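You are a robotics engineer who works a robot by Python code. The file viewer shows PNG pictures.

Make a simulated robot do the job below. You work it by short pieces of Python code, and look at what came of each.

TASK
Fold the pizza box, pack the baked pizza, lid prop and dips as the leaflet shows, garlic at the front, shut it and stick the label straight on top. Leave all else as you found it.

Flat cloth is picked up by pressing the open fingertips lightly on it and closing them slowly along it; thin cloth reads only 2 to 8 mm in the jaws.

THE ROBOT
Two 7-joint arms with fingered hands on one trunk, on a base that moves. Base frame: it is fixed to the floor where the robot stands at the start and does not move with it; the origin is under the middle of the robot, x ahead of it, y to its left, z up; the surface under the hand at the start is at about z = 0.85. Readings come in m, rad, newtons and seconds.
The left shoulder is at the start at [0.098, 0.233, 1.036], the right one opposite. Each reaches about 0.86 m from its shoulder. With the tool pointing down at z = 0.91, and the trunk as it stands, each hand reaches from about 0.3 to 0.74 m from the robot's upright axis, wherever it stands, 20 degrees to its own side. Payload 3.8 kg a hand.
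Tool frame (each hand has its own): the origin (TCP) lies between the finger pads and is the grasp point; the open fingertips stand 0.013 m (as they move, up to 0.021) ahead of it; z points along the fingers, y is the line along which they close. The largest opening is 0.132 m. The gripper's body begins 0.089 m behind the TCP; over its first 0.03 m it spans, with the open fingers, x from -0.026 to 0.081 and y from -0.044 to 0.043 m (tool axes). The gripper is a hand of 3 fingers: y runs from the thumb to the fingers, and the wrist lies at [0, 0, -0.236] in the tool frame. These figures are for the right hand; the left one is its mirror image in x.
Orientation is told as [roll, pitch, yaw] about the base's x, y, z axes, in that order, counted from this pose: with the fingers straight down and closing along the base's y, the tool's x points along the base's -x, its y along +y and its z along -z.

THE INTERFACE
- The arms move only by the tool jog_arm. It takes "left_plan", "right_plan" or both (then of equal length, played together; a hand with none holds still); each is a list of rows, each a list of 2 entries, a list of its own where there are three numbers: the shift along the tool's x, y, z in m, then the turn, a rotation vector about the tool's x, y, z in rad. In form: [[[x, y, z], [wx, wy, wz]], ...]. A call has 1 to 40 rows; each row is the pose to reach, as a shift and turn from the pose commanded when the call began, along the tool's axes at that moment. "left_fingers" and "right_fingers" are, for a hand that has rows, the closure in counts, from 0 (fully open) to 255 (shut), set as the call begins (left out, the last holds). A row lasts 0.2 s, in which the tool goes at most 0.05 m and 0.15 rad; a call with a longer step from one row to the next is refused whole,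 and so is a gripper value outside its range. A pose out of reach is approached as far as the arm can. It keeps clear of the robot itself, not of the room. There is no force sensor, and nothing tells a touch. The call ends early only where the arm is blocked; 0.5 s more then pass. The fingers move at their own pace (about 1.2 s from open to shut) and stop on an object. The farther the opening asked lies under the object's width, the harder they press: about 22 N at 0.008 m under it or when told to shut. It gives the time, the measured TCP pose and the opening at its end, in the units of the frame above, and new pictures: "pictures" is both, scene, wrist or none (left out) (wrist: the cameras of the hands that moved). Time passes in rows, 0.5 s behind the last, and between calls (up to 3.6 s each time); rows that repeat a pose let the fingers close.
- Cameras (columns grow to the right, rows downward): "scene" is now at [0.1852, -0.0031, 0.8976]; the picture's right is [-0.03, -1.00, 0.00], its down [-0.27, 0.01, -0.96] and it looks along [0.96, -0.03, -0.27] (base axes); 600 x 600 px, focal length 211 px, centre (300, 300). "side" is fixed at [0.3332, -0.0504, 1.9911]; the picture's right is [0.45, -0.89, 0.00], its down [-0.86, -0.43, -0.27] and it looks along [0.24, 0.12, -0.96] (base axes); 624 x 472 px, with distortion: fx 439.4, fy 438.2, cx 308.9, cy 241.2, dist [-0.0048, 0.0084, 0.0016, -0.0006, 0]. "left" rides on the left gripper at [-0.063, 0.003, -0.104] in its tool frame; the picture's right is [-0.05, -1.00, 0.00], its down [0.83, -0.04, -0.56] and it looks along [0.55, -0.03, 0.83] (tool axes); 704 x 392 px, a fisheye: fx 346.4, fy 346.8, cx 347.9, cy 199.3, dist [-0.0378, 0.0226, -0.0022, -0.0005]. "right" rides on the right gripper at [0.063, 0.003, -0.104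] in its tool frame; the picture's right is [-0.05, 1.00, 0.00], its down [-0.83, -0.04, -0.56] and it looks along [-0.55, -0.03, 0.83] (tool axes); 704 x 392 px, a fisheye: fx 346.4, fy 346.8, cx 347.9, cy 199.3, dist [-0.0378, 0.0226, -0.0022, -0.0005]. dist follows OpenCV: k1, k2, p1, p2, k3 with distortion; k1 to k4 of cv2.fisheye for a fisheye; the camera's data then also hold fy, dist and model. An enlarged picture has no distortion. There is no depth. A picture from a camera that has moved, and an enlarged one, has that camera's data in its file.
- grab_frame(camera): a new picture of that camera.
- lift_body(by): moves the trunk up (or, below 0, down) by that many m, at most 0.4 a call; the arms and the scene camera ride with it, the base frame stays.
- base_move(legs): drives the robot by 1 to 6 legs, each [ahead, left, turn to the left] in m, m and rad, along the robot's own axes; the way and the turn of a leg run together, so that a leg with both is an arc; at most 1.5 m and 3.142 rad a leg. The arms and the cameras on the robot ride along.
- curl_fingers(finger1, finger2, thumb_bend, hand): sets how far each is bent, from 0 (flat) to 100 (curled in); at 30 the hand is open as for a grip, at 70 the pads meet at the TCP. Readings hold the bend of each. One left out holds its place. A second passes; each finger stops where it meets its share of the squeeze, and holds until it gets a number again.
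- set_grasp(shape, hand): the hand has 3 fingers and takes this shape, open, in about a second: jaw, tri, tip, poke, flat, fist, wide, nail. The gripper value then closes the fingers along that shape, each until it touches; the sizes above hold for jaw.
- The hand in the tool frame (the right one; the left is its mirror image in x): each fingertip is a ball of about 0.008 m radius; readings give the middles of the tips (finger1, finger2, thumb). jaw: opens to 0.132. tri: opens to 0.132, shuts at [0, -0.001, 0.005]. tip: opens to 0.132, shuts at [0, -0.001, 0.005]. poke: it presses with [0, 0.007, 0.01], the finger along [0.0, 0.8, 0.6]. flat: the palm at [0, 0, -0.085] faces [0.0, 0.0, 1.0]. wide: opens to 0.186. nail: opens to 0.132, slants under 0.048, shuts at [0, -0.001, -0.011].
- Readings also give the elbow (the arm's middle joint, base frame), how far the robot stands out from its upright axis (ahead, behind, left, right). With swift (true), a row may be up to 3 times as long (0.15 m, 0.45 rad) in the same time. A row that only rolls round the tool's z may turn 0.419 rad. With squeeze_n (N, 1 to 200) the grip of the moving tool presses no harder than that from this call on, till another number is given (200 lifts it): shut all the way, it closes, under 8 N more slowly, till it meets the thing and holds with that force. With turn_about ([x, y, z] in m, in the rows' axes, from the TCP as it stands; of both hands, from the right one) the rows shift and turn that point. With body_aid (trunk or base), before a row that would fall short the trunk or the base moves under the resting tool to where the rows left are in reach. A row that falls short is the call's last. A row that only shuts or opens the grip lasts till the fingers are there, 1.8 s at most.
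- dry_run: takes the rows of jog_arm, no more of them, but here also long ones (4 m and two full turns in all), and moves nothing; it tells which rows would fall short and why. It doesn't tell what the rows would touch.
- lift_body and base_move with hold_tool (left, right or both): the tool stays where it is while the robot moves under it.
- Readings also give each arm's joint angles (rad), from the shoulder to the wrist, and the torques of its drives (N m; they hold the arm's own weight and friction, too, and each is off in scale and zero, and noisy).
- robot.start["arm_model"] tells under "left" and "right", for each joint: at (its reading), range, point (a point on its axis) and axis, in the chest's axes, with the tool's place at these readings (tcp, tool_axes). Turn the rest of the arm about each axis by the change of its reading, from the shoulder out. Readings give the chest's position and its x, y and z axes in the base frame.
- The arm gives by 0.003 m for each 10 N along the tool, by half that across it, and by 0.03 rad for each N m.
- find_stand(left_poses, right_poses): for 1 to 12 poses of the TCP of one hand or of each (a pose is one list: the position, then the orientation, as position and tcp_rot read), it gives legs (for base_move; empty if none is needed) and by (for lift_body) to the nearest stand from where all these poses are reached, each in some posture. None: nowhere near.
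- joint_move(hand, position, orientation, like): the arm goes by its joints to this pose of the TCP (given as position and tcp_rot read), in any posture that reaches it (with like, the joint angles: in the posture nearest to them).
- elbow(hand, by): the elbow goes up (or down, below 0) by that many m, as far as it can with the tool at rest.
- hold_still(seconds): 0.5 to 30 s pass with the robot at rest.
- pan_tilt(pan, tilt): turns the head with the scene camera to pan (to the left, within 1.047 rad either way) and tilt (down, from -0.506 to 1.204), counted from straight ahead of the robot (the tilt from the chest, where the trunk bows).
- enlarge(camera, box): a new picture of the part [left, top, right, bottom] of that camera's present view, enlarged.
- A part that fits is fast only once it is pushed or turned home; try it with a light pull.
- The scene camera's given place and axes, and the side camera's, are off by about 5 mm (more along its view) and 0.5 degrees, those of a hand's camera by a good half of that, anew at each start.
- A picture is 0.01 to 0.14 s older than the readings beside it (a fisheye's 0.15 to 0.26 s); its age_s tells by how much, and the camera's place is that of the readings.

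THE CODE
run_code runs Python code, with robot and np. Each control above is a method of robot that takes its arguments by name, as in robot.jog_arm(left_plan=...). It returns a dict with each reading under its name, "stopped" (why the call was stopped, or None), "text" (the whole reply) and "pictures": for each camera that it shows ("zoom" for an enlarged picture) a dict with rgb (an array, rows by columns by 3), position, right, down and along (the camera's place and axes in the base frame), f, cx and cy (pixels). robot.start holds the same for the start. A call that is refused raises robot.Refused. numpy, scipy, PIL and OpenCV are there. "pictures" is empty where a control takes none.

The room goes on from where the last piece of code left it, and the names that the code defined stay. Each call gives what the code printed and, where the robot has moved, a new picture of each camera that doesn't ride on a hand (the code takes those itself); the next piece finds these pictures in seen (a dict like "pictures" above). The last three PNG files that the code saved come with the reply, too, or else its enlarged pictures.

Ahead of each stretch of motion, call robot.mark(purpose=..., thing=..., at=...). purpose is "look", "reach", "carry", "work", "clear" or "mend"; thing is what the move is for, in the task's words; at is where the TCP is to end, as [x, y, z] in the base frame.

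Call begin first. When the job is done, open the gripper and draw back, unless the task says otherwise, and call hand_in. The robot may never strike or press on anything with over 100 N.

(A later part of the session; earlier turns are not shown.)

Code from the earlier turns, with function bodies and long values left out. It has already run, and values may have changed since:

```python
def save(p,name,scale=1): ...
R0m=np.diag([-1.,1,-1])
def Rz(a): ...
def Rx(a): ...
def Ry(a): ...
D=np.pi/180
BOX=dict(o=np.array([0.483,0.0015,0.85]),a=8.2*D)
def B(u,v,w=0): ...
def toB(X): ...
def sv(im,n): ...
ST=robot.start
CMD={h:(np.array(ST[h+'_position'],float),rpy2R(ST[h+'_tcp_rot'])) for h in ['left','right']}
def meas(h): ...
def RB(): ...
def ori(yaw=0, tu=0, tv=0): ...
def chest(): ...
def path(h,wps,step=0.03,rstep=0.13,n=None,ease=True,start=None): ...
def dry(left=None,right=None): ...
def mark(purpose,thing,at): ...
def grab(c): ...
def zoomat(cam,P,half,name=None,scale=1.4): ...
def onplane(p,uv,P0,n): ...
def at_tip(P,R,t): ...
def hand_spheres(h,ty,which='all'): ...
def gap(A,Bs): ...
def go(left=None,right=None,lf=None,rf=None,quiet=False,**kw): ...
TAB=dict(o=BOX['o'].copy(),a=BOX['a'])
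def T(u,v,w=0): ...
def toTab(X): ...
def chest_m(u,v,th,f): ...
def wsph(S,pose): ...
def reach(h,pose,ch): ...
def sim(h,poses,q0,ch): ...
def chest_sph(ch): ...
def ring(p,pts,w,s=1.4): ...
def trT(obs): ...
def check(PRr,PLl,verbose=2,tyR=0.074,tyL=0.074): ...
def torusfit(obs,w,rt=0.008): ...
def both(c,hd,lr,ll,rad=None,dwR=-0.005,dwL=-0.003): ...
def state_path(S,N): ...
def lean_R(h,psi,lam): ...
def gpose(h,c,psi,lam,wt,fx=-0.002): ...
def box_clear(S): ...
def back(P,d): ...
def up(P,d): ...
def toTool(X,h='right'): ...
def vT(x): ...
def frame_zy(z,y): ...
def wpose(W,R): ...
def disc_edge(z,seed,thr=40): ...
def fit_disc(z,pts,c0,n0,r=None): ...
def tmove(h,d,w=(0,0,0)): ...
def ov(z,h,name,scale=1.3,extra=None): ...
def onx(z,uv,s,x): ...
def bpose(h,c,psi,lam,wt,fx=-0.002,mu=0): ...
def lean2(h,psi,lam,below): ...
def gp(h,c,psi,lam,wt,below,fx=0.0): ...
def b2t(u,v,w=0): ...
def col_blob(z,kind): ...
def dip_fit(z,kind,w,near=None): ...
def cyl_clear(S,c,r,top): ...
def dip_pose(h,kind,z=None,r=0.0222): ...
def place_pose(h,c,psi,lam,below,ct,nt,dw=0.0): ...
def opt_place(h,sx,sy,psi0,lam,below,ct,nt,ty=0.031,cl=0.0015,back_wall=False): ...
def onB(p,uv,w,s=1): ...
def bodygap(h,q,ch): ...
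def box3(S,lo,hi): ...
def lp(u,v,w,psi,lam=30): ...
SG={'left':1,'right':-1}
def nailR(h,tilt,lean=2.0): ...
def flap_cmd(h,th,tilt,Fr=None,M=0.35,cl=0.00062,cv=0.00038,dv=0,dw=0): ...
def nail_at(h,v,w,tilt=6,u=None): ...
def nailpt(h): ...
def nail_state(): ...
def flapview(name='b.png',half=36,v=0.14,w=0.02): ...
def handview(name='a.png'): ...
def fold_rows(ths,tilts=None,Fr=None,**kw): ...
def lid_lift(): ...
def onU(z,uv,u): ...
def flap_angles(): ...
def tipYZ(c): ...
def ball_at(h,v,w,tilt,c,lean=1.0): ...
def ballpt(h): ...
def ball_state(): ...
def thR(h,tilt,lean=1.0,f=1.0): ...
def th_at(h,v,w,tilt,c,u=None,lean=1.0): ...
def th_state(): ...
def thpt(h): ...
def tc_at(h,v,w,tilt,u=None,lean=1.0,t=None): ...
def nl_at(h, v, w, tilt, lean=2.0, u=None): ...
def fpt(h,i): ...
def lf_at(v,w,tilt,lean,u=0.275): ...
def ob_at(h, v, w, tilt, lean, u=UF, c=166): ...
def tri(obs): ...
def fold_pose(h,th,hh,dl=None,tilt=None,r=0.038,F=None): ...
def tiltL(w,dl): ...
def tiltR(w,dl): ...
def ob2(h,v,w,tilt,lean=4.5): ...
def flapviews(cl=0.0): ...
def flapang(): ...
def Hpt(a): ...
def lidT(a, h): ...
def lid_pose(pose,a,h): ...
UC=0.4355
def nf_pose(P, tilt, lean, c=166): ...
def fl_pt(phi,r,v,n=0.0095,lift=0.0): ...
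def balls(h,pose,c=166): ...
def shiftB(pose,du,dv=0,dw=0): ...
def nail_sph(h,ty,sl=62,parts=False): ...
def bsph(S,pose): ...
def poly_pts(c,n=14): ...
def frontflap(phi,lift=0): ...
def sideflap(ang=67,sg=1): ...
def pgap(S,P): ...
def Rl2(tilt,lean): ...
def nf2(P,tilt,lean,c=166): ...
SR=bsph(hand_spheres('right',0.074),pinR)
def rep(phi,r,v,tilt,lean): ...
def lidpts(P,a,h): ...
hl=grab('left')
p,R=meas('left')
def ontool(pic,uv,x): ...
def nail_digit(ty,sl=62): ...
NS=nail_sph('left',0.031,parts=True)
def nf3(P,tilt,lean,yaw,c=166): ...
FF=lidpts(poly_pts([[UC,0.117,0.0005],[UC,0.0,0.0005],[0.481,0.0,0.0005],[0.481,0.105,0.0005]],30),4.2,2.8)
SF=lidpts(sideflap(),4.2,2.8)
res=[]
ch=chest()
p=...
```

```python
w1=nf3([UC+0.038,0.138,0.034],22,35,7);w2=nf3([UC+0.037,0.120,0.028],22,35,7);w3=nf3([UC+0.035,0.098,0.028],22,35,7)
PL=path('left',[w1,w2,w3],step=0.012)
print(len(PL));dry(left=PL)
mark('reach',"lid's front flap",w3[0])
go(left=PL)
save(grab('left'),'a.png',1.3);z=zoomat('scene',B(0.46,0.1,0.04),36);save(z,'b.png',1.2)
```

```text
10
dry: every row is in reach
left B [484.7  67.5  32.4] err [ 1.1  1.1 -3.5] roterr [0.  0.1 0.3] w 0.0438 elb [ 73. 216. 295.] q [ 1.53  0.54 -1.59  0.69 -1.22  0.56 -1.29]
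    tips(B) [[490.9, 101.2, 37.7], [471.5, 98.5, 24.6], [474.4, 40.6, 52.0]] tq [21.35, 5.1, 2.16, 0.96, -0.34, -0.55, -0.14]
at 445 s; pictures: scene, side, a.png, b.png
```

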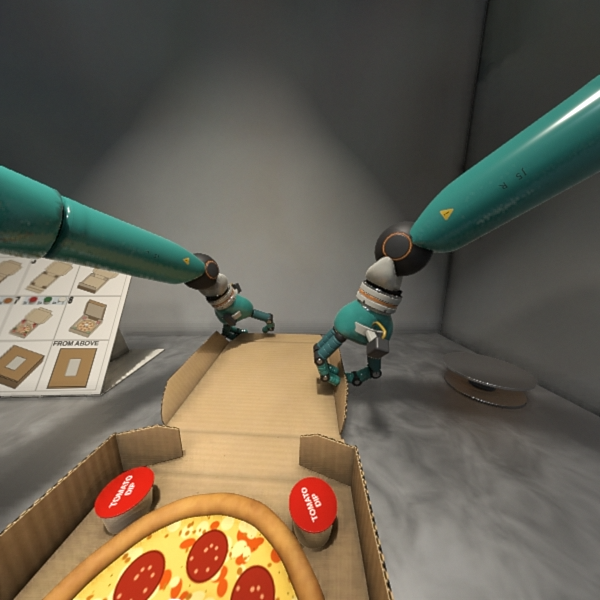

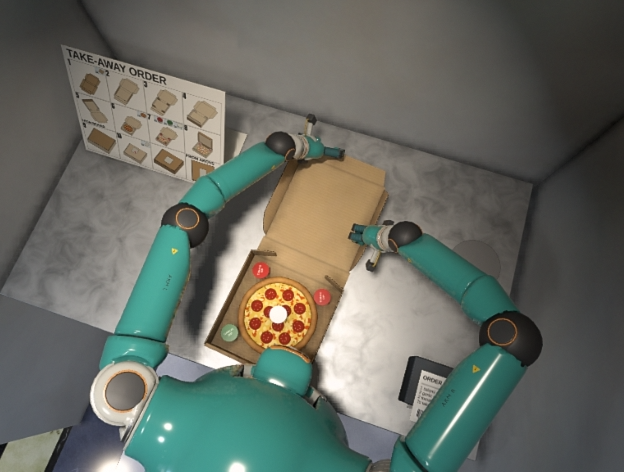

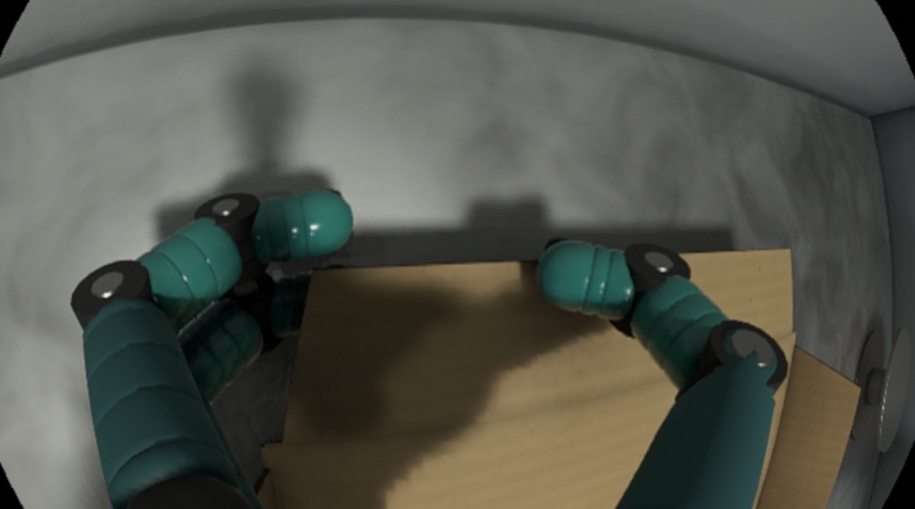

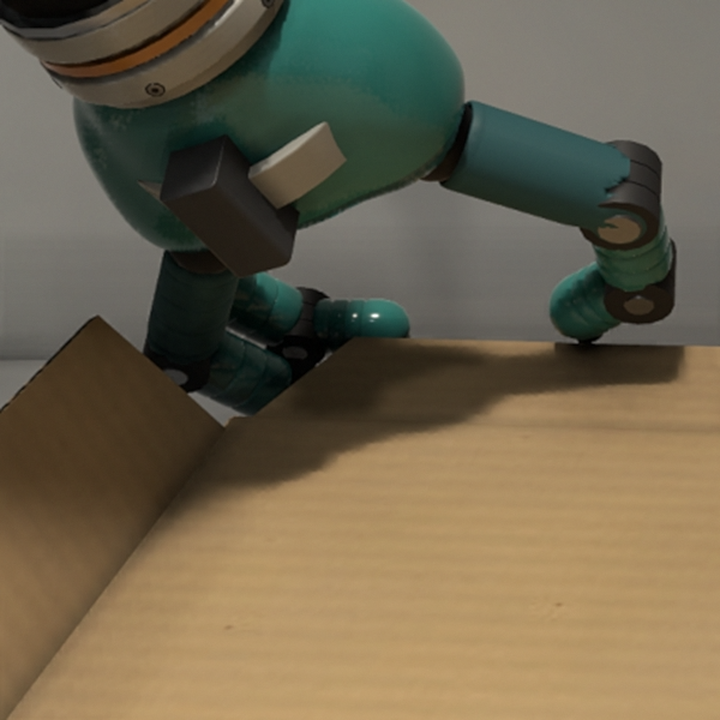

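```python
cur=CMD['right']
# lower the lid: pinch sinks with the lid from 7 to 4 degrees
def pinpt(a,h): return toB(lidT(a,h)[1]([0.277,-0.1315,0.0262]))
dp=pinpt(2.45,1.6)-pinpt(4.2,2.8);print(dp)
lowR=(cur[0]+RB()@dp,RB()@Ry(2.95*D)@RB().T@cur[1])
L0=nf3([UC+0.0345,0.098,0.0165],19,38,4)
print(reach('left',L0,chest())[0])
PL=path('left',[L0],n=5);PR=path('right',[lowR],n=5)
mark('work','lid of the pizza box',lowR[0])
go(left=PL,right=PR)
p1=shiftB(lowR,0,-0.003,0.012);p2=(shiftB(lowR,0.012,0.0,0.055)[0],ori(0,9,12))
PR=[lowR]*2+path('right',[p1,p2],n=5)
mark('reach','lid panel, to hold it down',p2[0])
go(right=PR,rf=165)
save(grab('left'),'a.png',1.3);save(grab('right'),'b.png',1.3)
```

```text
[ 0.00180165  0.         -0.00634333]
0.604748865487077
left B [481.7  66.3  21.5] err [-0.3  0.5 -2. ] roterr [-0.1  0.1  0.2] w 0.0443 elb [ 72. 219. 295.] q [ 1.53  0.56 -1.65  0.75 -1.3   0.48 -1.23]
    tips(B) [[488.4, 99.6, 28.6], [469.6, 97.9, 14.5], [470.0, 38.7, 39.4]] tq [21.81, 5.9, 2.47, 0.98, -0.37, -0.69, -0.22]
right B [ 276.4 -125.3   25.6] err [1.1 1.1 0.9] roterr [-0.2 -0.  -0.2] w 0.0002 elb [  97. -404.  402.] q [ 1.84  0.76 -1.97  1.49 -1.07  0.66  2.4 ]
    tips(B) [[263.9, -124.4, 36.4], [287.3, -124.2, 38.5], [276.5, -137.6, 33.1]] tq [15.89, 4.64, 5.18, -1.59, -0.16, -0.25, -0.08]
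right B [ 289.4 -123.1   80.3] err [2.1 3.3 0.6] roterr [-0.  -0.3  0.1] w 0.048 elb [  87. -378.  454.] q [ 2.01  0.73 -2.04  1.51 -1.11  0.75  2.6 ]
    tips(B) [[276.1, -93.7, 94.6], [299.8, -95.8, 98.9], [287.7, -157.0, 85.2]] tq [16.0, 3.99, 5.25, -2.82, -0.04, -0.17, 0.07]
at 449 s; pictures: scene, side, a.png, b.png
```

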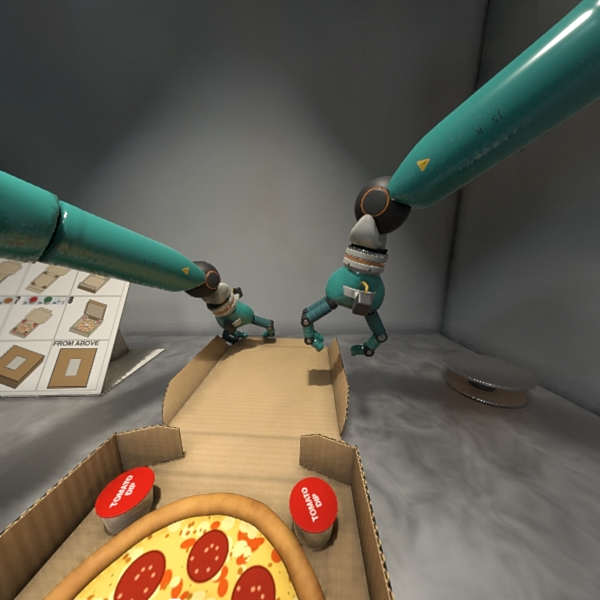

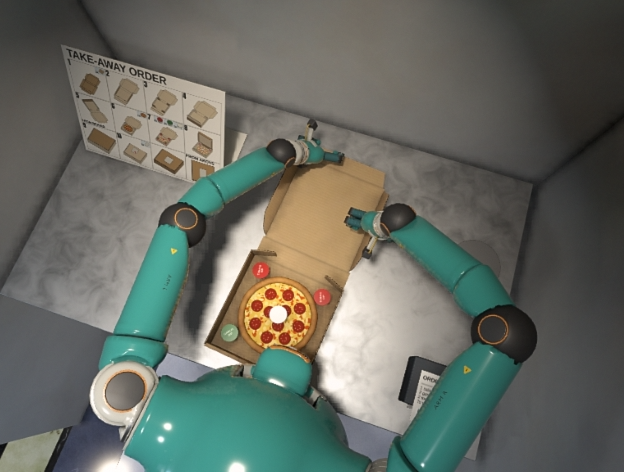

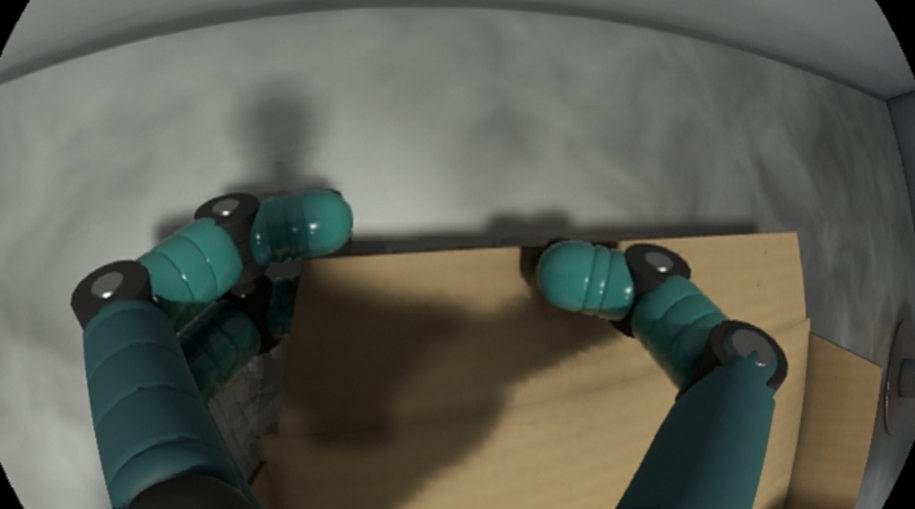

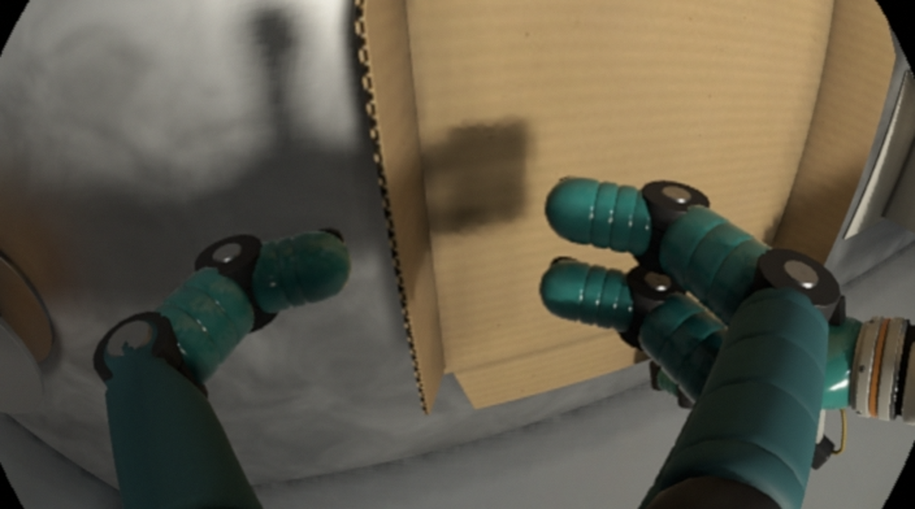

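```python
def frontflap(phi,lift=0):
    e=np.array([np.cos(phi*D),0,np.sin(phi*D)]);o=np.array([UC,0,0.0005+lift]);V=np.array([0,1,0])
    return poly_pts([o+0.117*V,o+0.0*V,o+0.0*V+0.0455*e,o+0.105*V+0.0455*e],20)
SF0=sideflap();ch=chest()
def clr(phi,r,v,tilt,lean,yaw):
    p=nf3(fl_pt(phi,r,v),tilt,lean,yaw);W={k:bsph(S,p) for k,S in NS.items()};A=np.vstack([W['xp'],W['xm']]);F=frontflap(phi)
    return dict(th=pgap(W['thumb'],F),near=pgap(W['xp'],F),far=pgap(W['xm'],F),side=pgap(A,SF0),R=gap(np.vstack(list(W.values())),SR),reach=reach('left',p,ch)[0])
def fmt(m): return {k:(round(x,3) if k=='reach' else round(x*1e3,1)) for k,x in m.items()}
for phi,v in [(37,.098),(55,.097),(75,.094),(90,.092),(105,.091),(125,.09)]:
    res=[]
    for tilt in (12,16,20,24,28):
      for lean in (26,30,34,38,42):
        for yaw in (-8,0,8,16):
            p=nf3(fl_pt(phi,.034,v),tilt,lean,yaw)
            if reach('left',p,ch)[0]>0.612: continue
            m=clr(phi,.034,v,tilt,lean,yaw);res.append((min(m['th']-0.003,m['near']+0.005,m['far'],m['side'],m['R']-0.02),tilt,lean,yaw,m))
    for r in sorted(res,key=lambda x:-x[0])[:4]: print(phi,round(r[0]*1e3,1),r[1:4],fmt(r[4]))
```

```text
37 3.4 (20, 42, -8) {'th': 8.1, 'near': -1.2, 'far': 4.8, 'side': 3.4, 'R': 61.6, 'reach': 0.606}
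37 3.3 (24, 38, 0) {'th': 6.4, 'near': -1.4, 'far': 5.4, 'side': 3.3, 'R': 67.8, 'reach': 0.611}
37 1.1 (16, 42, -8) {'th': 4.1, 'near': -1.9, 'far': 4.7, 'side': 4.0, 'R': 56.5, 'reach': 0.601}
37 0.7 (24, 42, 0) {'th': 7.2, 'near': -1.4, 'far': 4.4, 'side': 0.7, 'R': 61.5, 'reach': 0.602}
55 5.0 (28, 42, -8) {'th': 13.0, 'near': -0.0, 'far': 9.4, 'side': 5.7, 'R': 58.8, 'reach': 0.611}
55 4.8 (24, 42, -8) {'th': 9.3, 'near': -0.2, 'far': 9.4, 'side': 5.4, 'R': 59.0, 'reach': 0.604}
55 4.2 (28, 38, 0) {'th': 7.6, 'near': -0.6, 'far': 10.3, 'side': 4.2, 'R': 71.0, 'reach': 0.607}
55 2.6 (20, 42, -8) {'th': 5.6, 'near': -0.9, 'far': 9.4, 'side': 5.6, 'R': 60.0, 'reach': 0.598}
75 5.0 (28, 38, -8) {'th': 9.9, 'near': 0.0, 'far': 15.4, 'side': 6.7, 'R': 58.3, 'reach': 0.609}
75 4.5 (28, 42, -8) {'th': 10.5, 'near': 0.0, 'far': 14.5, 'side': 4.5, 'R': 52.9, 'reach': 0.6}
75 3.8 (24, 42, -8) {'th': 6.8, 'near': 0.0, 'far': 14.5, 'side': 4.3, 'R': 52.6, 'reach': 0.593}
75 3.2 (24, 38, -8) {'th': 6.2, 'near': 0.0, 'far': 15.4, 'side': 6.2, 'R': 57.8, 'reach': 0.602}
90 4.4 (28, 34, -8) {'th': 10.3, 'near': 0.0, 'far': 19.8, 'side': 4.4, 'R': 57.2, 'reach': 0.61}
90 4.0 (24, 30, 0) {'th': 8.4, 'near': -1.0, 'far': 19.4, 'side': 5.8, 'R': 69.0, 'reach': 0.604}
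90 3.9 (24, 38, -8) {'th': 6.9, 'near': 0.0, 'far': 18.9, 'side': 4.1, 'R': 51.0, 'reach': 0.593}
90 3.9 (24, 34, 0) {'th': 7.5, 'near': -1.1, 'far': 18.5, 'side': 4.6, 'R': 63.6, 'reach': 0.593}
105 5.0 (24, 30, -8) {'th': 9.8, 'near': 0.0, 'far': 23.0, 'side': 5.9, 'R': 53.4, 'reach': 0.605}
105 5.0 (24, 34, -8) {'th': 9.5, 'near': 0.0, 'far': 22.5, 'side': 5.1, 'R': 48.3, 'reach': 0.594}
105 4.4 (24, 26, 0) {'th': 13.2, 'near': -0.6, 'far': 22.5, 'side': 6.8, 'R': 66.2, 'reach': 0.607}
105 4.3 (28, 26, 0) {'th': 15.5, 'near': -0.4, 'far': 22.7, 'side': 4.3, 'R': 66.6, 'reach': 0.611}
125 5.0 (20, 26, 0) {'th': 16.3, 'near': 0.0, 'far': 23.5, 'side': 8.9, 'R': 54.1, 'reach': 0.594}
125 5.0 (16, 26, 0) {'th': 14.8, 'near': 0.0, 'far': 23.7, 'side': 11.5, 'R': 54.5, 'reach': 0.592}
125 5.0 (12, 26, 0) {'th': 13.9, 'near': 0.0, 'far': 23.7, 'side': 14.1, 'R': 48.5, 'reach': 0.592}
125 5.0 (16, 30, 0) {'th': 13.9, 'near': 0.0, 'far': 23.5, 'side': 11.0, 'R': 49.5, 'reach': 0.58}
at 449 s; pictures: none, as the robot has not moved
```

```python
KEY=np.array([(37,.098,24,40,-3),(55,.097,26,41,-6),(75,.094,27,39,-7),(90,.092,26,35,-5),(105,.091,23,31,-2),(125,.09,19,28,0),(140,.09,17,26,0)])
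def foldpose(phi,r=0.034,off=(0,0,0)):
    k=[np.interp(phi,KEY[:,0],KEY[:,i]) for i in range(1,5)]
    return nf3(fl_pt(phi,r,k[0])+np.array(off),k[1],k[2],k[3])
for ph in (37,46,55,65,75,90,105,125): 
    k=[np.interp(ph,KEY[:,0],KEY[:,i]) for i in range(1,5)];print(ph,fmt(clr(ph,.034,*k)))
def pinp(w): return at_tip(B(0.335,-0.03,w),ori(0,14,0),[0,0,0.005])
PR=path('right',[at_tip(B(0.32,-0.055,0.078),ori(0,13,3),[0,0,0.005]),pinp(0.045),pinp(0.02)],step=0.02)+[pinp(w) for w in (0.015,0.011,0.008,0.005)]
PL=path('left',[foldpose(37,0.0345,(0,0,0.0035))],n=6)
dry(left=PL,right=PR);print(len(PR))
mark('work','lid panel, held down',PR[-1][0])
go(left=PL,right=PR,rf=0)
save(grab('left'),'a.png',1.3);z=zoomat('scene',B(0.40,0.03,0.03),70);save(z,'b.png',1.4)
```

```text
37 {'th': 8.6, 'near': -1.0, 'far': 5.2, 'side': 2.8, 'R': 66.4, 'reach': 0.61}
46 {'th': 9.1, 'near': -0.6, 'far': 7.5, 'side': 4.2, 'R': 65.7, 'reach': 0.608}
55 {'th': 9.5, 'near': -0.1, 'far': 9.7, 'side': 5.1, 'R': 61.8, 'reach': 0.606}
65 {'th': 8.7, 'near': 0.0, 'far': 12.5, 'side': 5.8, 'R': 60.0, 'reach': 0.605}
75 {'th': 8.7, 'near': 0.0, 'far': 15.2, 'side': 5.4, 'R': 57.5, 'reach': 0.603}
90 {'th': 8.2, 'near': 0.0, 'far': 19.7, 'side': 3.7, 'R': 57.6, 'reach': 0.599}
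105 {'th': 10.5, 'near': -0.2, 'far': 22.3, 'side': 6.6, 'R': 57.5, 'reach': 0.594}
125 {'th': 15.4, 'near': 0.0, 'far': 23.5, 'side': 9.3, 'R': 51.8, 'reach': 0.587}
dry: every row is in reach
13
left B [473.7  65.3  22.3] err [-1.   0.5 -4.4] roterr [-0.7  0.2  0.1] w 0.0447 elb [ 62. 236. 267.] q [ 1.41  0.58 -1.37  0.69 -1.11  0.57 -1.74]
    tips(B) [[486.0, 97.3, 27.2], [469.6, 99.3, 10.3], [456.7, 41.7, 41.6]] tq [27.54, 6.87, 4.96, 2.98, 0.1, -1.57, -0.33]
right B [337.2 -27.9  17.8] err [3.4 2.1 7.9] roterr [ 0.8 -0.2 -0.2] w 0.132 elb [  94. -230.  373.] q [ 1.9   0.22 -2.06  0.91 -1.13  0.92  2.61]
    tips(B) [[327.2, 47.5, 11.3], [350.3, 45.7, 16.4], [338.1, -102.6, 12.6]] tq [10.56, 2.93, 2.0, -0.87, -0.03, -0.32, -0.02]
at 453 s; pictures: scene, side, a.png, b.png
```

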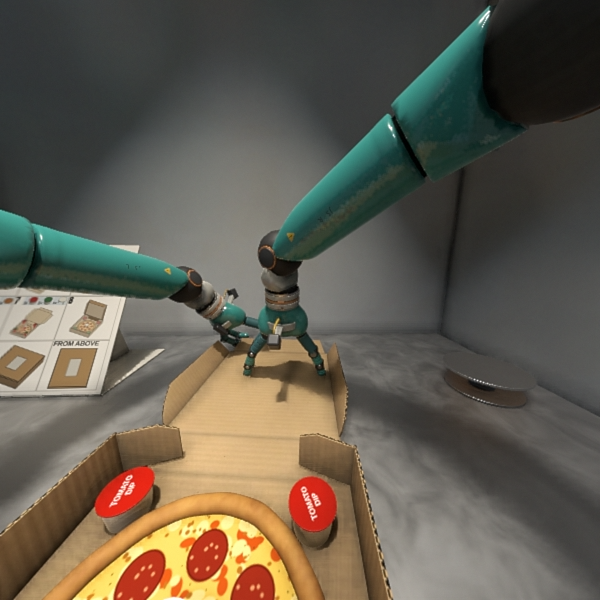

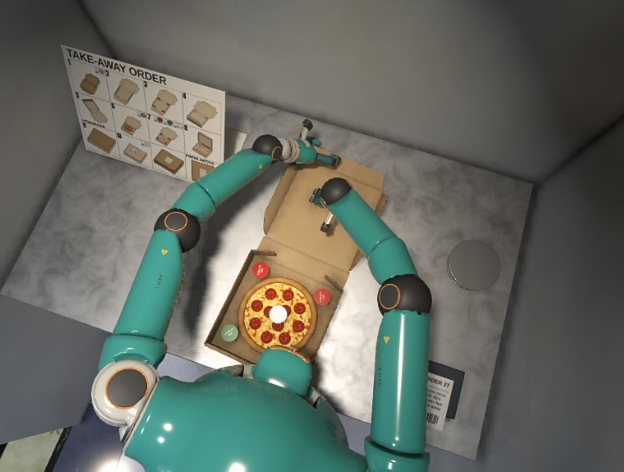

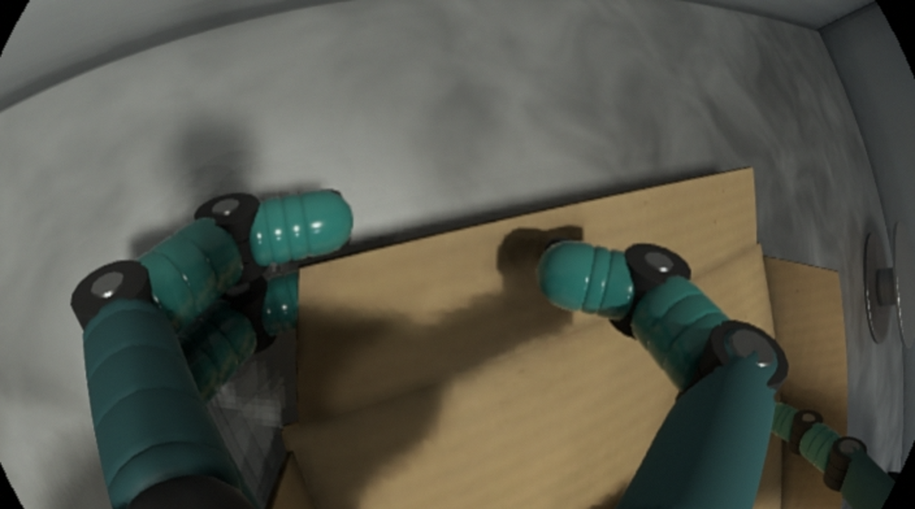

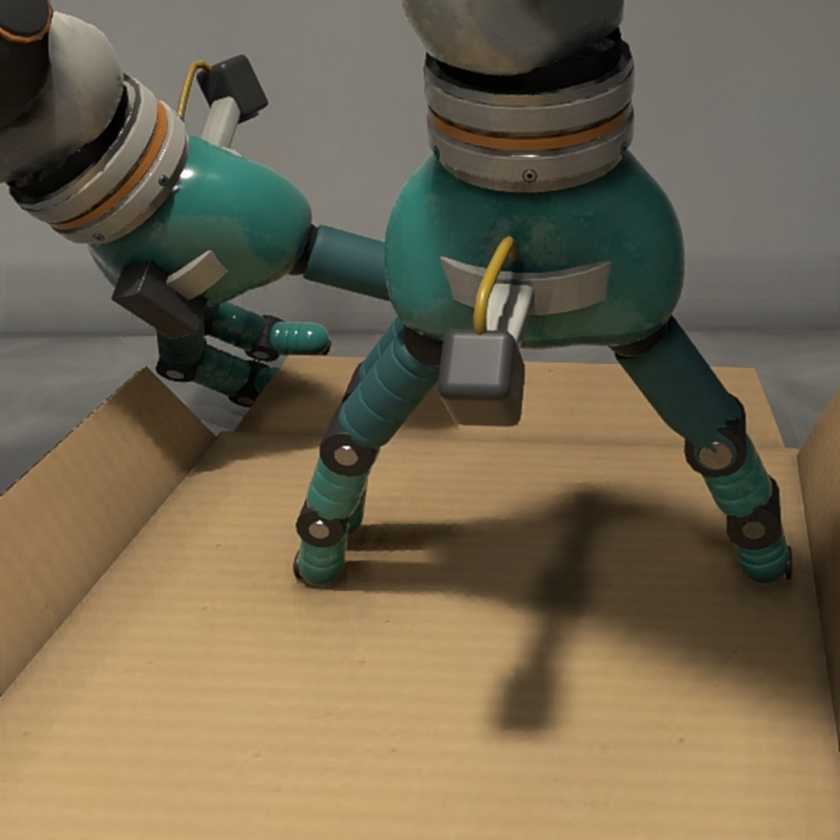

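```python
def foldcmd(phi,r=0.033,lead=0.003):
    nrm=np.array([-np.sin(phi*D),0,np.cos(phi*D)])
    return foldpose(phi,r,nrm*lead+np.array([0,0,0.002]))
PL=[foldcmd(p) for p in (40,46,53,60,68,76,84,90)]
PR=[pinp(0.004),pinp(0.003)]
mark('work',"lid's front flap",PL[-1][0])
go(left=PL,right=PR)
save(grab('left'),'a.png',1.3);z=zoomat('scene',B(0.40,0.03,0.03),70);save(z,'b.png',1.4)
```

```text
left B [450.2  61.2  45.3] err [3.3 2.6 0. ] roterr [-0.  -0.6 -0.2] w 0.0433 elb [ 56. 259. 287.] q [ 1.44  0.66 -1.39  0.83 -1.11  0.67 -1.67]
    tips(B) [[464.9, 92.5, 48.9], [444.7, 93.1, 35.1], [433.3, 39.0, 66.1]] tq [20.82, 4.2, 3.28, 4.37, 0.33, 0.17, -0.03]
right B [337.4 -29.3  14.9] err [3.6 0.7 7. ] roterr [ 0.9 -0.3 -0.3] w 0.1319 elb [  94. -230.  374.] q [ 1.89  0.22 -2.06  0.91 -1.13  0.92  2.61]
    tips(B) [[328.1, 44.8, 8.6], [350.6, 44.3, 13.6], [338.4, -104.2, 9.2]] tq [10.09, 1.97, 1.14, -0.75, 0.08, 0.23, 0.04]
at 455 s; pictures: scene, side, a.png, b.png
```

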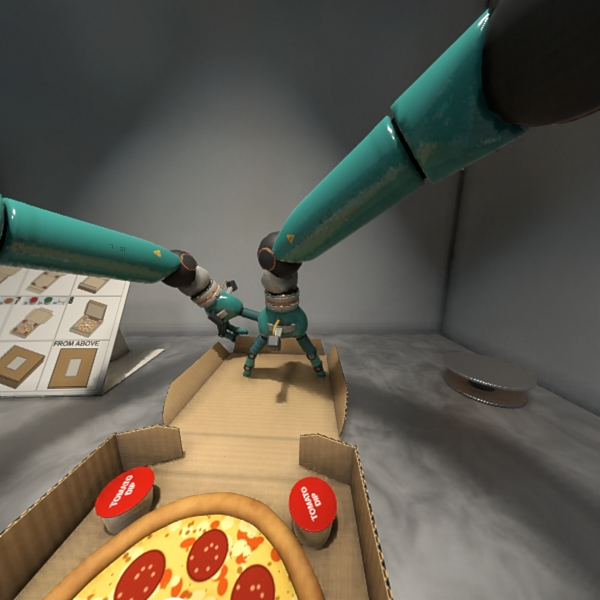

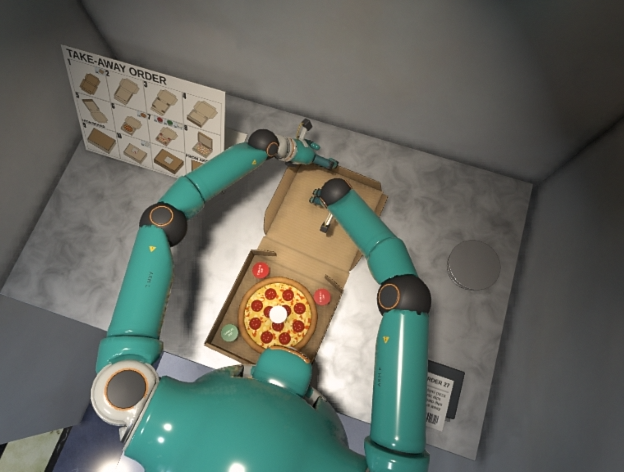

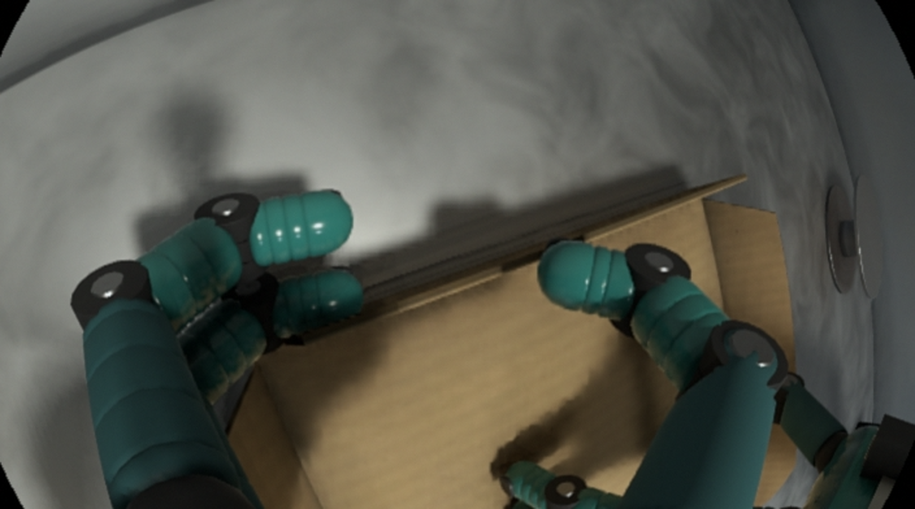

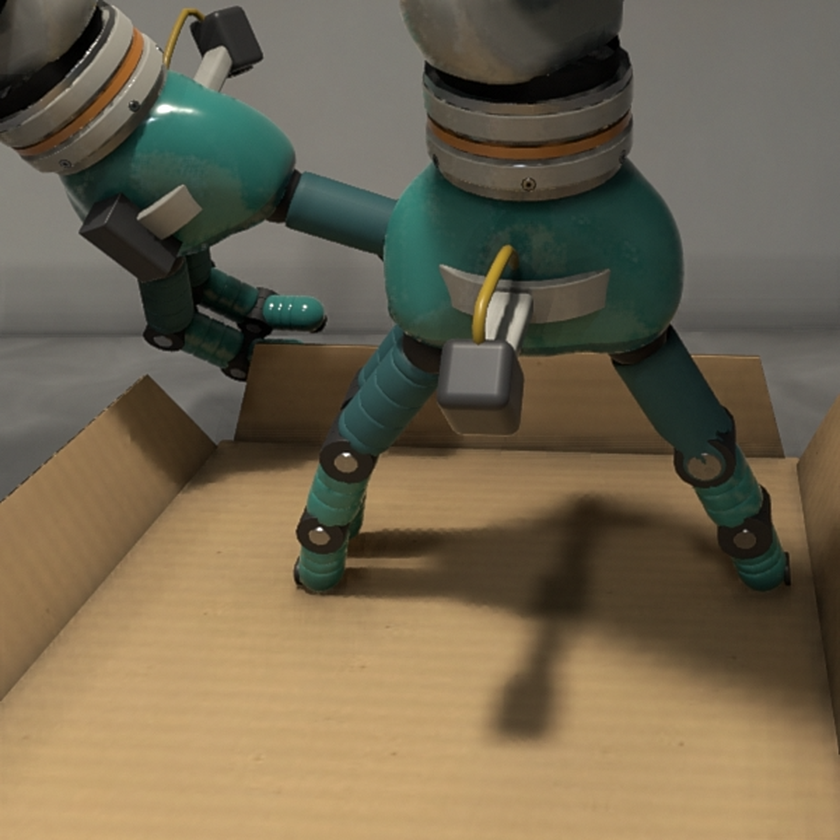

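```python
PL=[foldcmd(p,r,0.0035) for p,r in ((97,.032),(105,.031),(113,.030),(120,.030),(126,.030),(130,.030))]
go(left=PL)
save(grab('left'),'a.png',1.3);z=zoomat('scene',B(0.40,0.03,0.03),70);save(z,'b.png',1.4)
```

```text
left B [433.6  57.6  37.3] err [1.8 0.6 3.2] roterr [ 0.  -0.7 -0.1] w 0.0443 elb [ 68. 244. 323.] q [ 1.59  0.65 -1.64  0.92 -1.23  0.67 -1.22]
    tips(B) [[443.8, 90.3, 43.2], [423.0, 90.3, 32.8], [423.2, 30.7, 56.9]] tq [18.46, 2.9, 2.94, 2.41, 0.4, 0.4, -0.09]
at 457 s; pictures: scene, side, a.png, b.png
```

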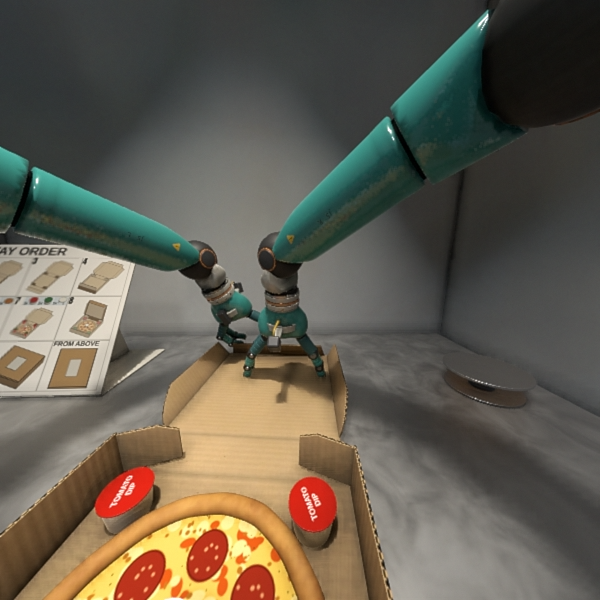

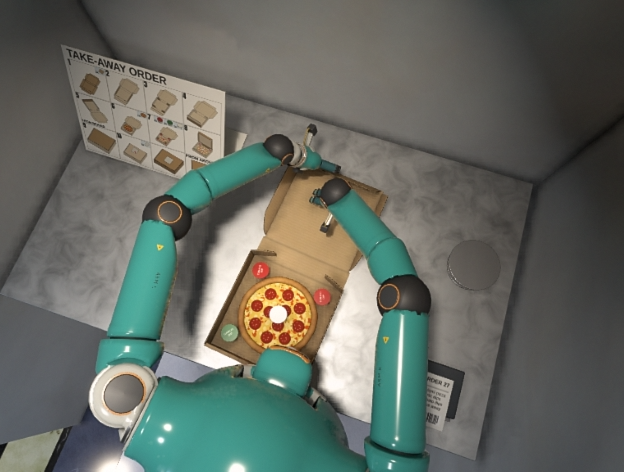

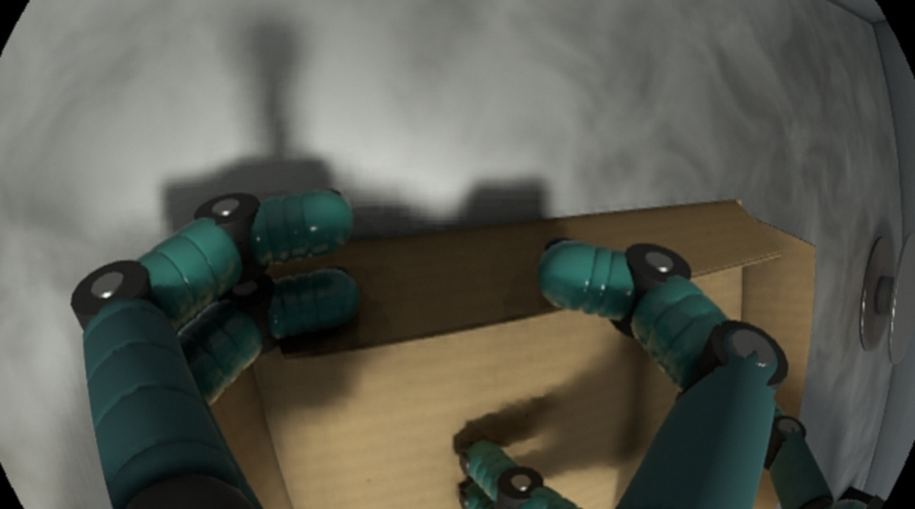

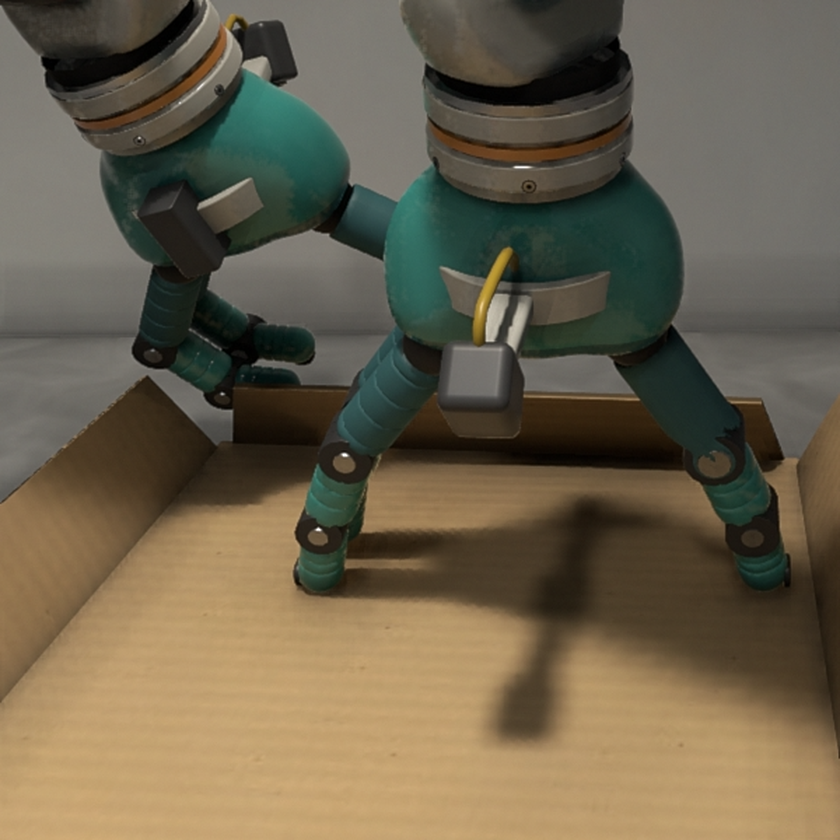

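```python
z1=zoomat('scene',B(0.135,0.095,0.025),55);z2=zoomat('scene',B(0.135,-0.095,0.025),55);sv(np.hstack([z1['rgb'],z2['rgb']]),'a.png')
z3=zoomat('side',B(0.135,0.0,0.025),65);save(z3,'b.png',1.8)
z4=zoomat('side',T(0.28,0.5,0.12),90);save(z4,'c.png',1.8)
```

```text
at 457 s; pictures: a.png, b.png, c.png
```

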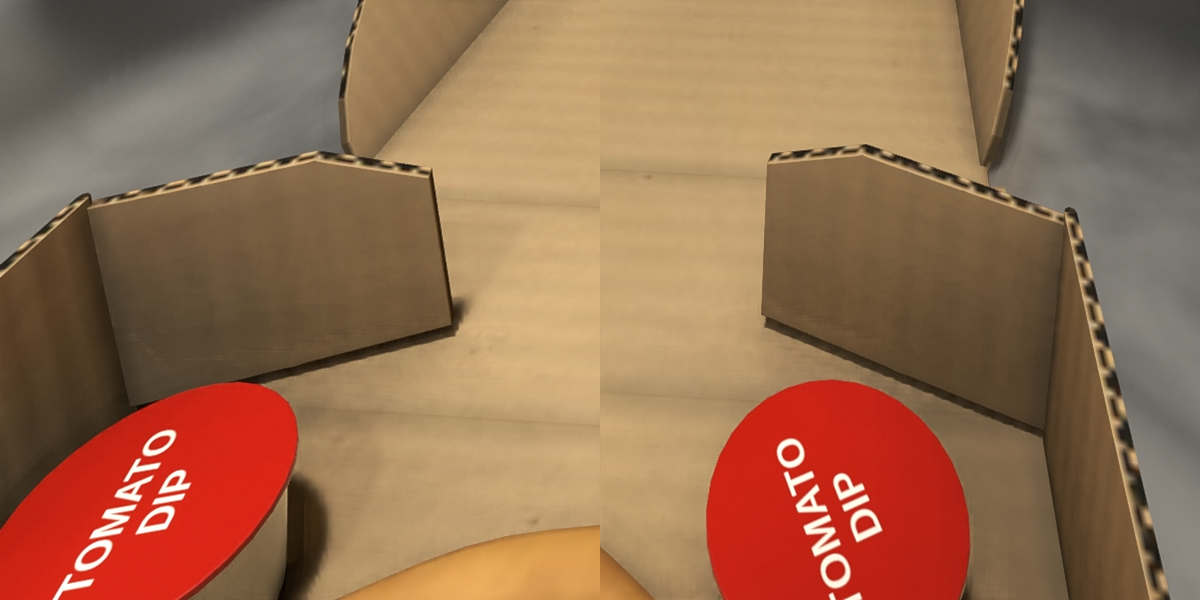

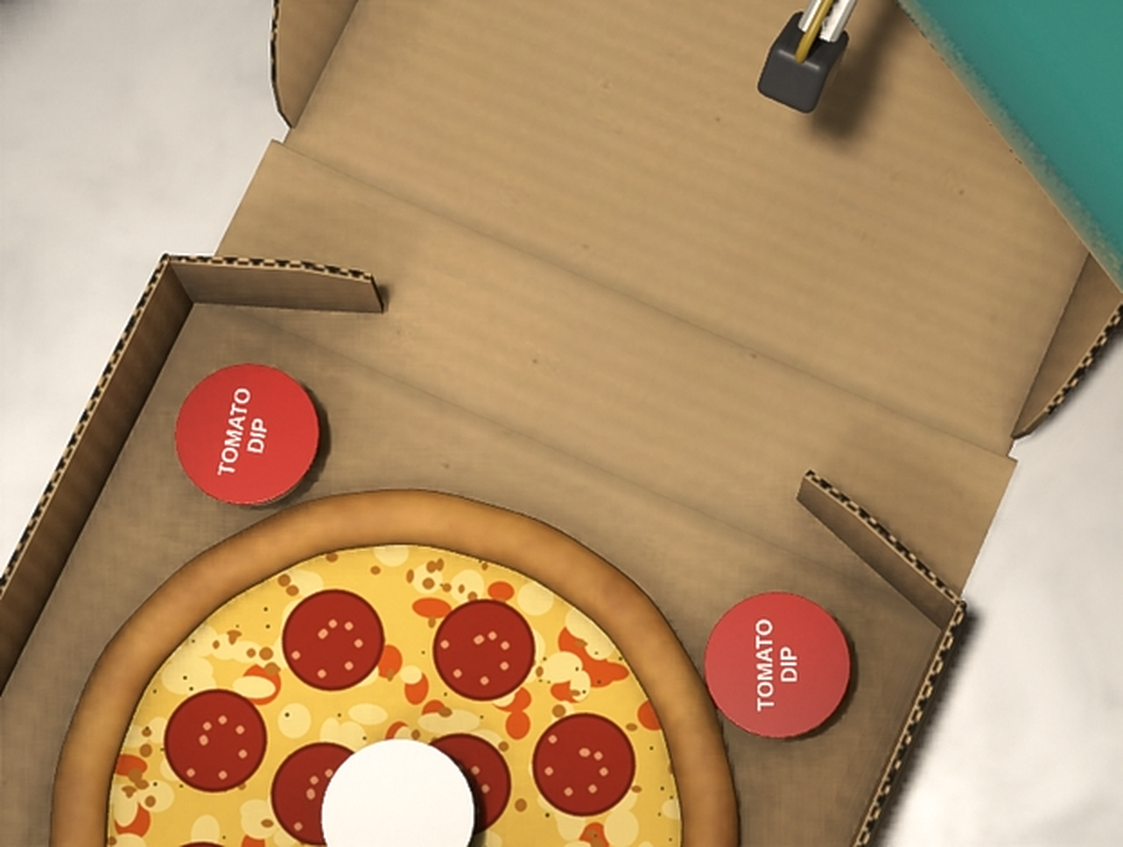

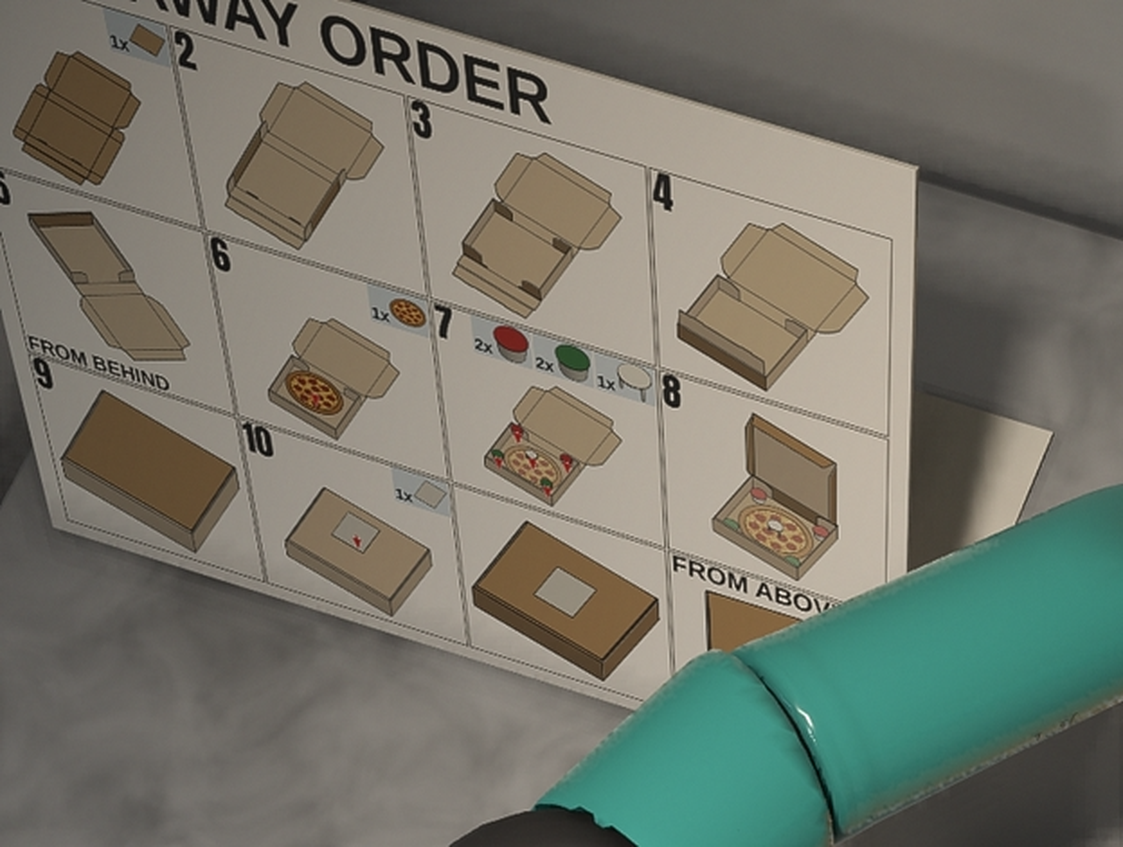

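```python
k=1.8
for nm,z,a,b in [('L tip bot',z1,(451,326),(381,311)),('L tip top',z1,(430,174),(374,279)),('L root top',z1,(90,209),(170,261)),('L root bot',z1,(130,407),(193,303)),
   ('R tip bot',z2,(162,316),(797,497)),('R tip top',z2,(168,162),(807,474)),('R root top',z2,(464,222),(958,610)),('R root bot',z2,(445,436),(941,627))]:
    print(nm,tri([(z,a),(z3,(b[0]/k,b[1]/k))]))
print('crease pts',onB(z1,(400,413),0.002),onB(z1,(590,427),0.002),onB(z2,(20,395),0.002),'shadow tip',onB(z1,(455,335),0.002),onB(z2,(166,326),0.002))
import linecache
names=sorted([k for k in linecache.cache if 'code' in k],key=lambda s:int(''.join(c for c in s if c.isdigit()) or 0));print(len(names),names[:3],names[-3:])
import re
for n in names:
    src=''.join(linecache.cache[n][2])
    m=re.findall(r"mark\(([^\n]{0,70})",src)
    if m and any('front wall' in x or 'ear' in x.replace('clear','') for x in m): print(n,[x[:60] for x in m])
```

```text
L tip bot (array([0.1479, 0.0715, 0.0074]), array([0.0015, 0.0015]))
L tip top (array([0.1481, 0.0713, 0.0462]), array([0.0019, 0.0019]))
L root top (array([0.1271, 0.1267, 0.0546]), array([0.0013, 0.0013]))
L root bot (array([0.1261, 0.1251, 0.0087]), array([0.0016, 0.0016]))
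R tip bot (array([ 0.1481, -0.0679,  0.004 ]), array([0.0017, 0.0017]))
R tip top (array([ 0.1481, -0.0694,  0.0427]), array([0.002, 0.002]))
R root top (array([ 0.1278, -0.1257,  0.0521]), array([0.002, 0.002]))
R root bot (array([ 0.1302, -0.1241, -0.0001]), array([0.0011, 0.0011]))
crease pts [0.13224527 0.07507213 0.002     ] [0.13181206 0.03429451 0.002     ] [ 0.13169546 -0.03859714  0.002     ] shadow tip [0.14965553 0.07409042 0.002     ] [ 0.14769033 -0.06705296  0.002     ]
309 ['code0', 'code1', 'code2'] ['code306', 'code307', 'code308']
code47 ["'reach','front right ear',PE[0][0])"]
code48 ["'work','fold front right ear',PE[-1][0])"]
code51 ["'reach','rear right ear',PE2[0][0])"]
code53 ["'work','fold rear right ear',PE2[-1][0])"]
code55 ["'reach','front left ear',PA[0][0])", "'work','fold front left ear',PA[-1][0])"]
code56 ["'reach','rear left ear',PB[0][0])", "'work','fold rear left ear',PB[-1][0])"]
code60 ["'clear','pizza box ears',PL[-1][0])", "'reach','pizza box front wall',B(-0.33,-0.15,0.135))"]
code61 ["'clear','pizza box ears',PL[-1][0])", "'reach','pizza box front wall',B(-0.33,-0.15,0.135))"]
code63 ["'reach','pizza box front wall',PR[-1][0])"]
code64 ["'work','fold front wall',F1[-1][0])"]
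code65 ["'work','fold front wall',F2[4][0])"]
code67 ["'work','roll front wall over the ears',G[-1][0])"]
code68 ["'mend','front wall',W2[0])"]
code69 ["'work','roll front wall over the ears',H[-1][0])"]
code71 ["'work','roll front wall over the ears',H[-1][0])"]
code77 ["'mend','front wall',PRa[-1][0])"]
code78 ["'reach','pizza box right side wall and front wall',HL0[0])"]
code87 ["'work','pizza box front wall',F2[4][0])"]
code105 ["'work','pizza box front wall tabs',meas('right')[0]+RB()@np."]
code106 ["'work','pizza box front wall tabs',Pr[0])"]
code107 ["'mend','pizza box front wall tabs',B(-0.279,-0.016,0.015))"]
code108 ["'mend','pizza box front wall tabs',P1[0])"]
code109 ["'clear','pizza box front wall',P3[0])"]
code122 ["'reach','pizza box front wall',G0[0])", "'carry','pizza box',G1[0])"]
at 457 s; pictures: none, as the robot has not moved
```

```python
def clampR(h,tilt,lean): return ori(90,lean,-SG[h]*tilt)
def clamp_pose(h,u,v,w,tilt,lean):
    # inner finger's ball at BOX (u, SG*v, w); hand open
    return at_tip(B(u,SG[h]*v,w),clampR(h,tilt,lean),[0.012*SG[h],0.074,0.005])
for h in ('left','right'):
    p=clamp_pose(h,0.373,0.13,0.023,27,55);print(h,[toB(p[0]+p[1]@np.array(t)).round(3) for t in ([0.012,0.074,0.005],[-0.012,0.074,0.005],[0,-0.075,0.004],[-0.063*SG[h],0,-0.104],[0,0,-0.236])])
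def lidpoint(a,L,s,d,x=0):
    H=Hpt(a)-np.array([0,0.0015]);return np.array([x+H[0]+s*np.cos(L*D)-d*np.sin(L*D),H[1]+s*np.sin(L*D)+d*np.cos(L*D)])
LEAF=np.array([[0.215+0.145*t,0.353+s,0.259*t] for t in np.linspace(0,1,30) for s in (0,0.02,0.05,0.1,0.15)])
def standB(uT):
    c=toTab(B(0,0));th=(BOX['a']-TAB['a']);return (uT,c[1]+(uT-c[0])*np.tan(th),th/D)
for uT in (-0.45,-0.48,-0.51):
    st=standB(uT);ch=chest_m(*st,1);hd=toTab(ch[0]+ch[1]@np.array([0.185,0,-0.09]));hB=toB(T(*hd))
    print(np.round(st,3),'head',hB.round(3),'clear %.3f'%(np.hypot(hB[0]-0.129,hB[2]-0.056)-0.2735-0.06))
    for s in (0.19,0.17):
      for lean in (50,60,70):
        p=clamp_pose('left',0.183+s,0.13,0.023,27,lean);S=wsph(hand_spheres('left',0.074),p)
        print('   ',s,lean,'reach %.3f'%reach('left',p,ch)[0],'leaf %.3f'%pgap(S,LEAF),'table %.3f'%(S[:,2]-S[:,3]).min())
```

```text
left [array([0.373, 0.13 , 0.023]), array([0.373, 0.151, 0.012]), array([0.458, 0.196, 0.127]), array([0.326, 0.253, 0.099]), array([0.218, 0.231, 0.195])]
right [array([ 0.373, -0.151,  0.012]), array([ 0.373, -0.13 ,  0.023]), array([ 0.458, -0.196,  0.127]), array([ 0.326, -0.253,  0.099]), array([ 0.218, -0.231,  0.195])]
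[-0.45   0.122 -5.4  ] head [-0.219 -0.     0.21 ] clear 0.047
    0.19 50 reach 0.603 leaf 0.024 table 0.003
    0.19 60 reach 0.576 leaf 0.026 table 0.003
    0.19 70 reach 0.559 leaf 0.033 table 0.003
    0.17 50 reach 0.584 leaf 0.022 table 0.003
    0.17 60 reach 0.557 leaf 0.029 table 0.003
    0.17 70 reach 0.540 leaf 0.039 table 0.003
[-0.48   0.124 -5.4  ] head [-0.249 -0.     0.21 ] clear 0.075
    0.19 50 reach 0.632 leaf 0.024 table 0.003
    0.19 60 reach 0.605 leaf 0.026 table 0.003
    0.19 70 reach 0.587 leaf 0.033 table 0.003
    0.17 50 reach 0.613 leaf 0.022 table 0.003
    0.17 60 reach 0.586 leaf 0.029 table 0.003
    0.17 70 reach 0.568 leaf 0.039 table 0.003
[-0.51   0.127 -5.4  ] head [-0.279 -0.     0.21 ] clear 0.103
    0.19 50 reach 0.662 leaf 0.024 table 0.003
    0.19 60 reach 0.634 leaf 0.026 table 0.003
    0.19 70 reach 0.615 leaf 0.033 table 0.003
    0.17 50 reach 0.642 leaf 0.022 table 0.003
    0.17 60 reach 0.615 leaf 0.029 table 0.003
    0.17 70 reach 0.596 leaf 0.039 table 0.003
at 457 s; pictures: none, as the robot has not moved
```

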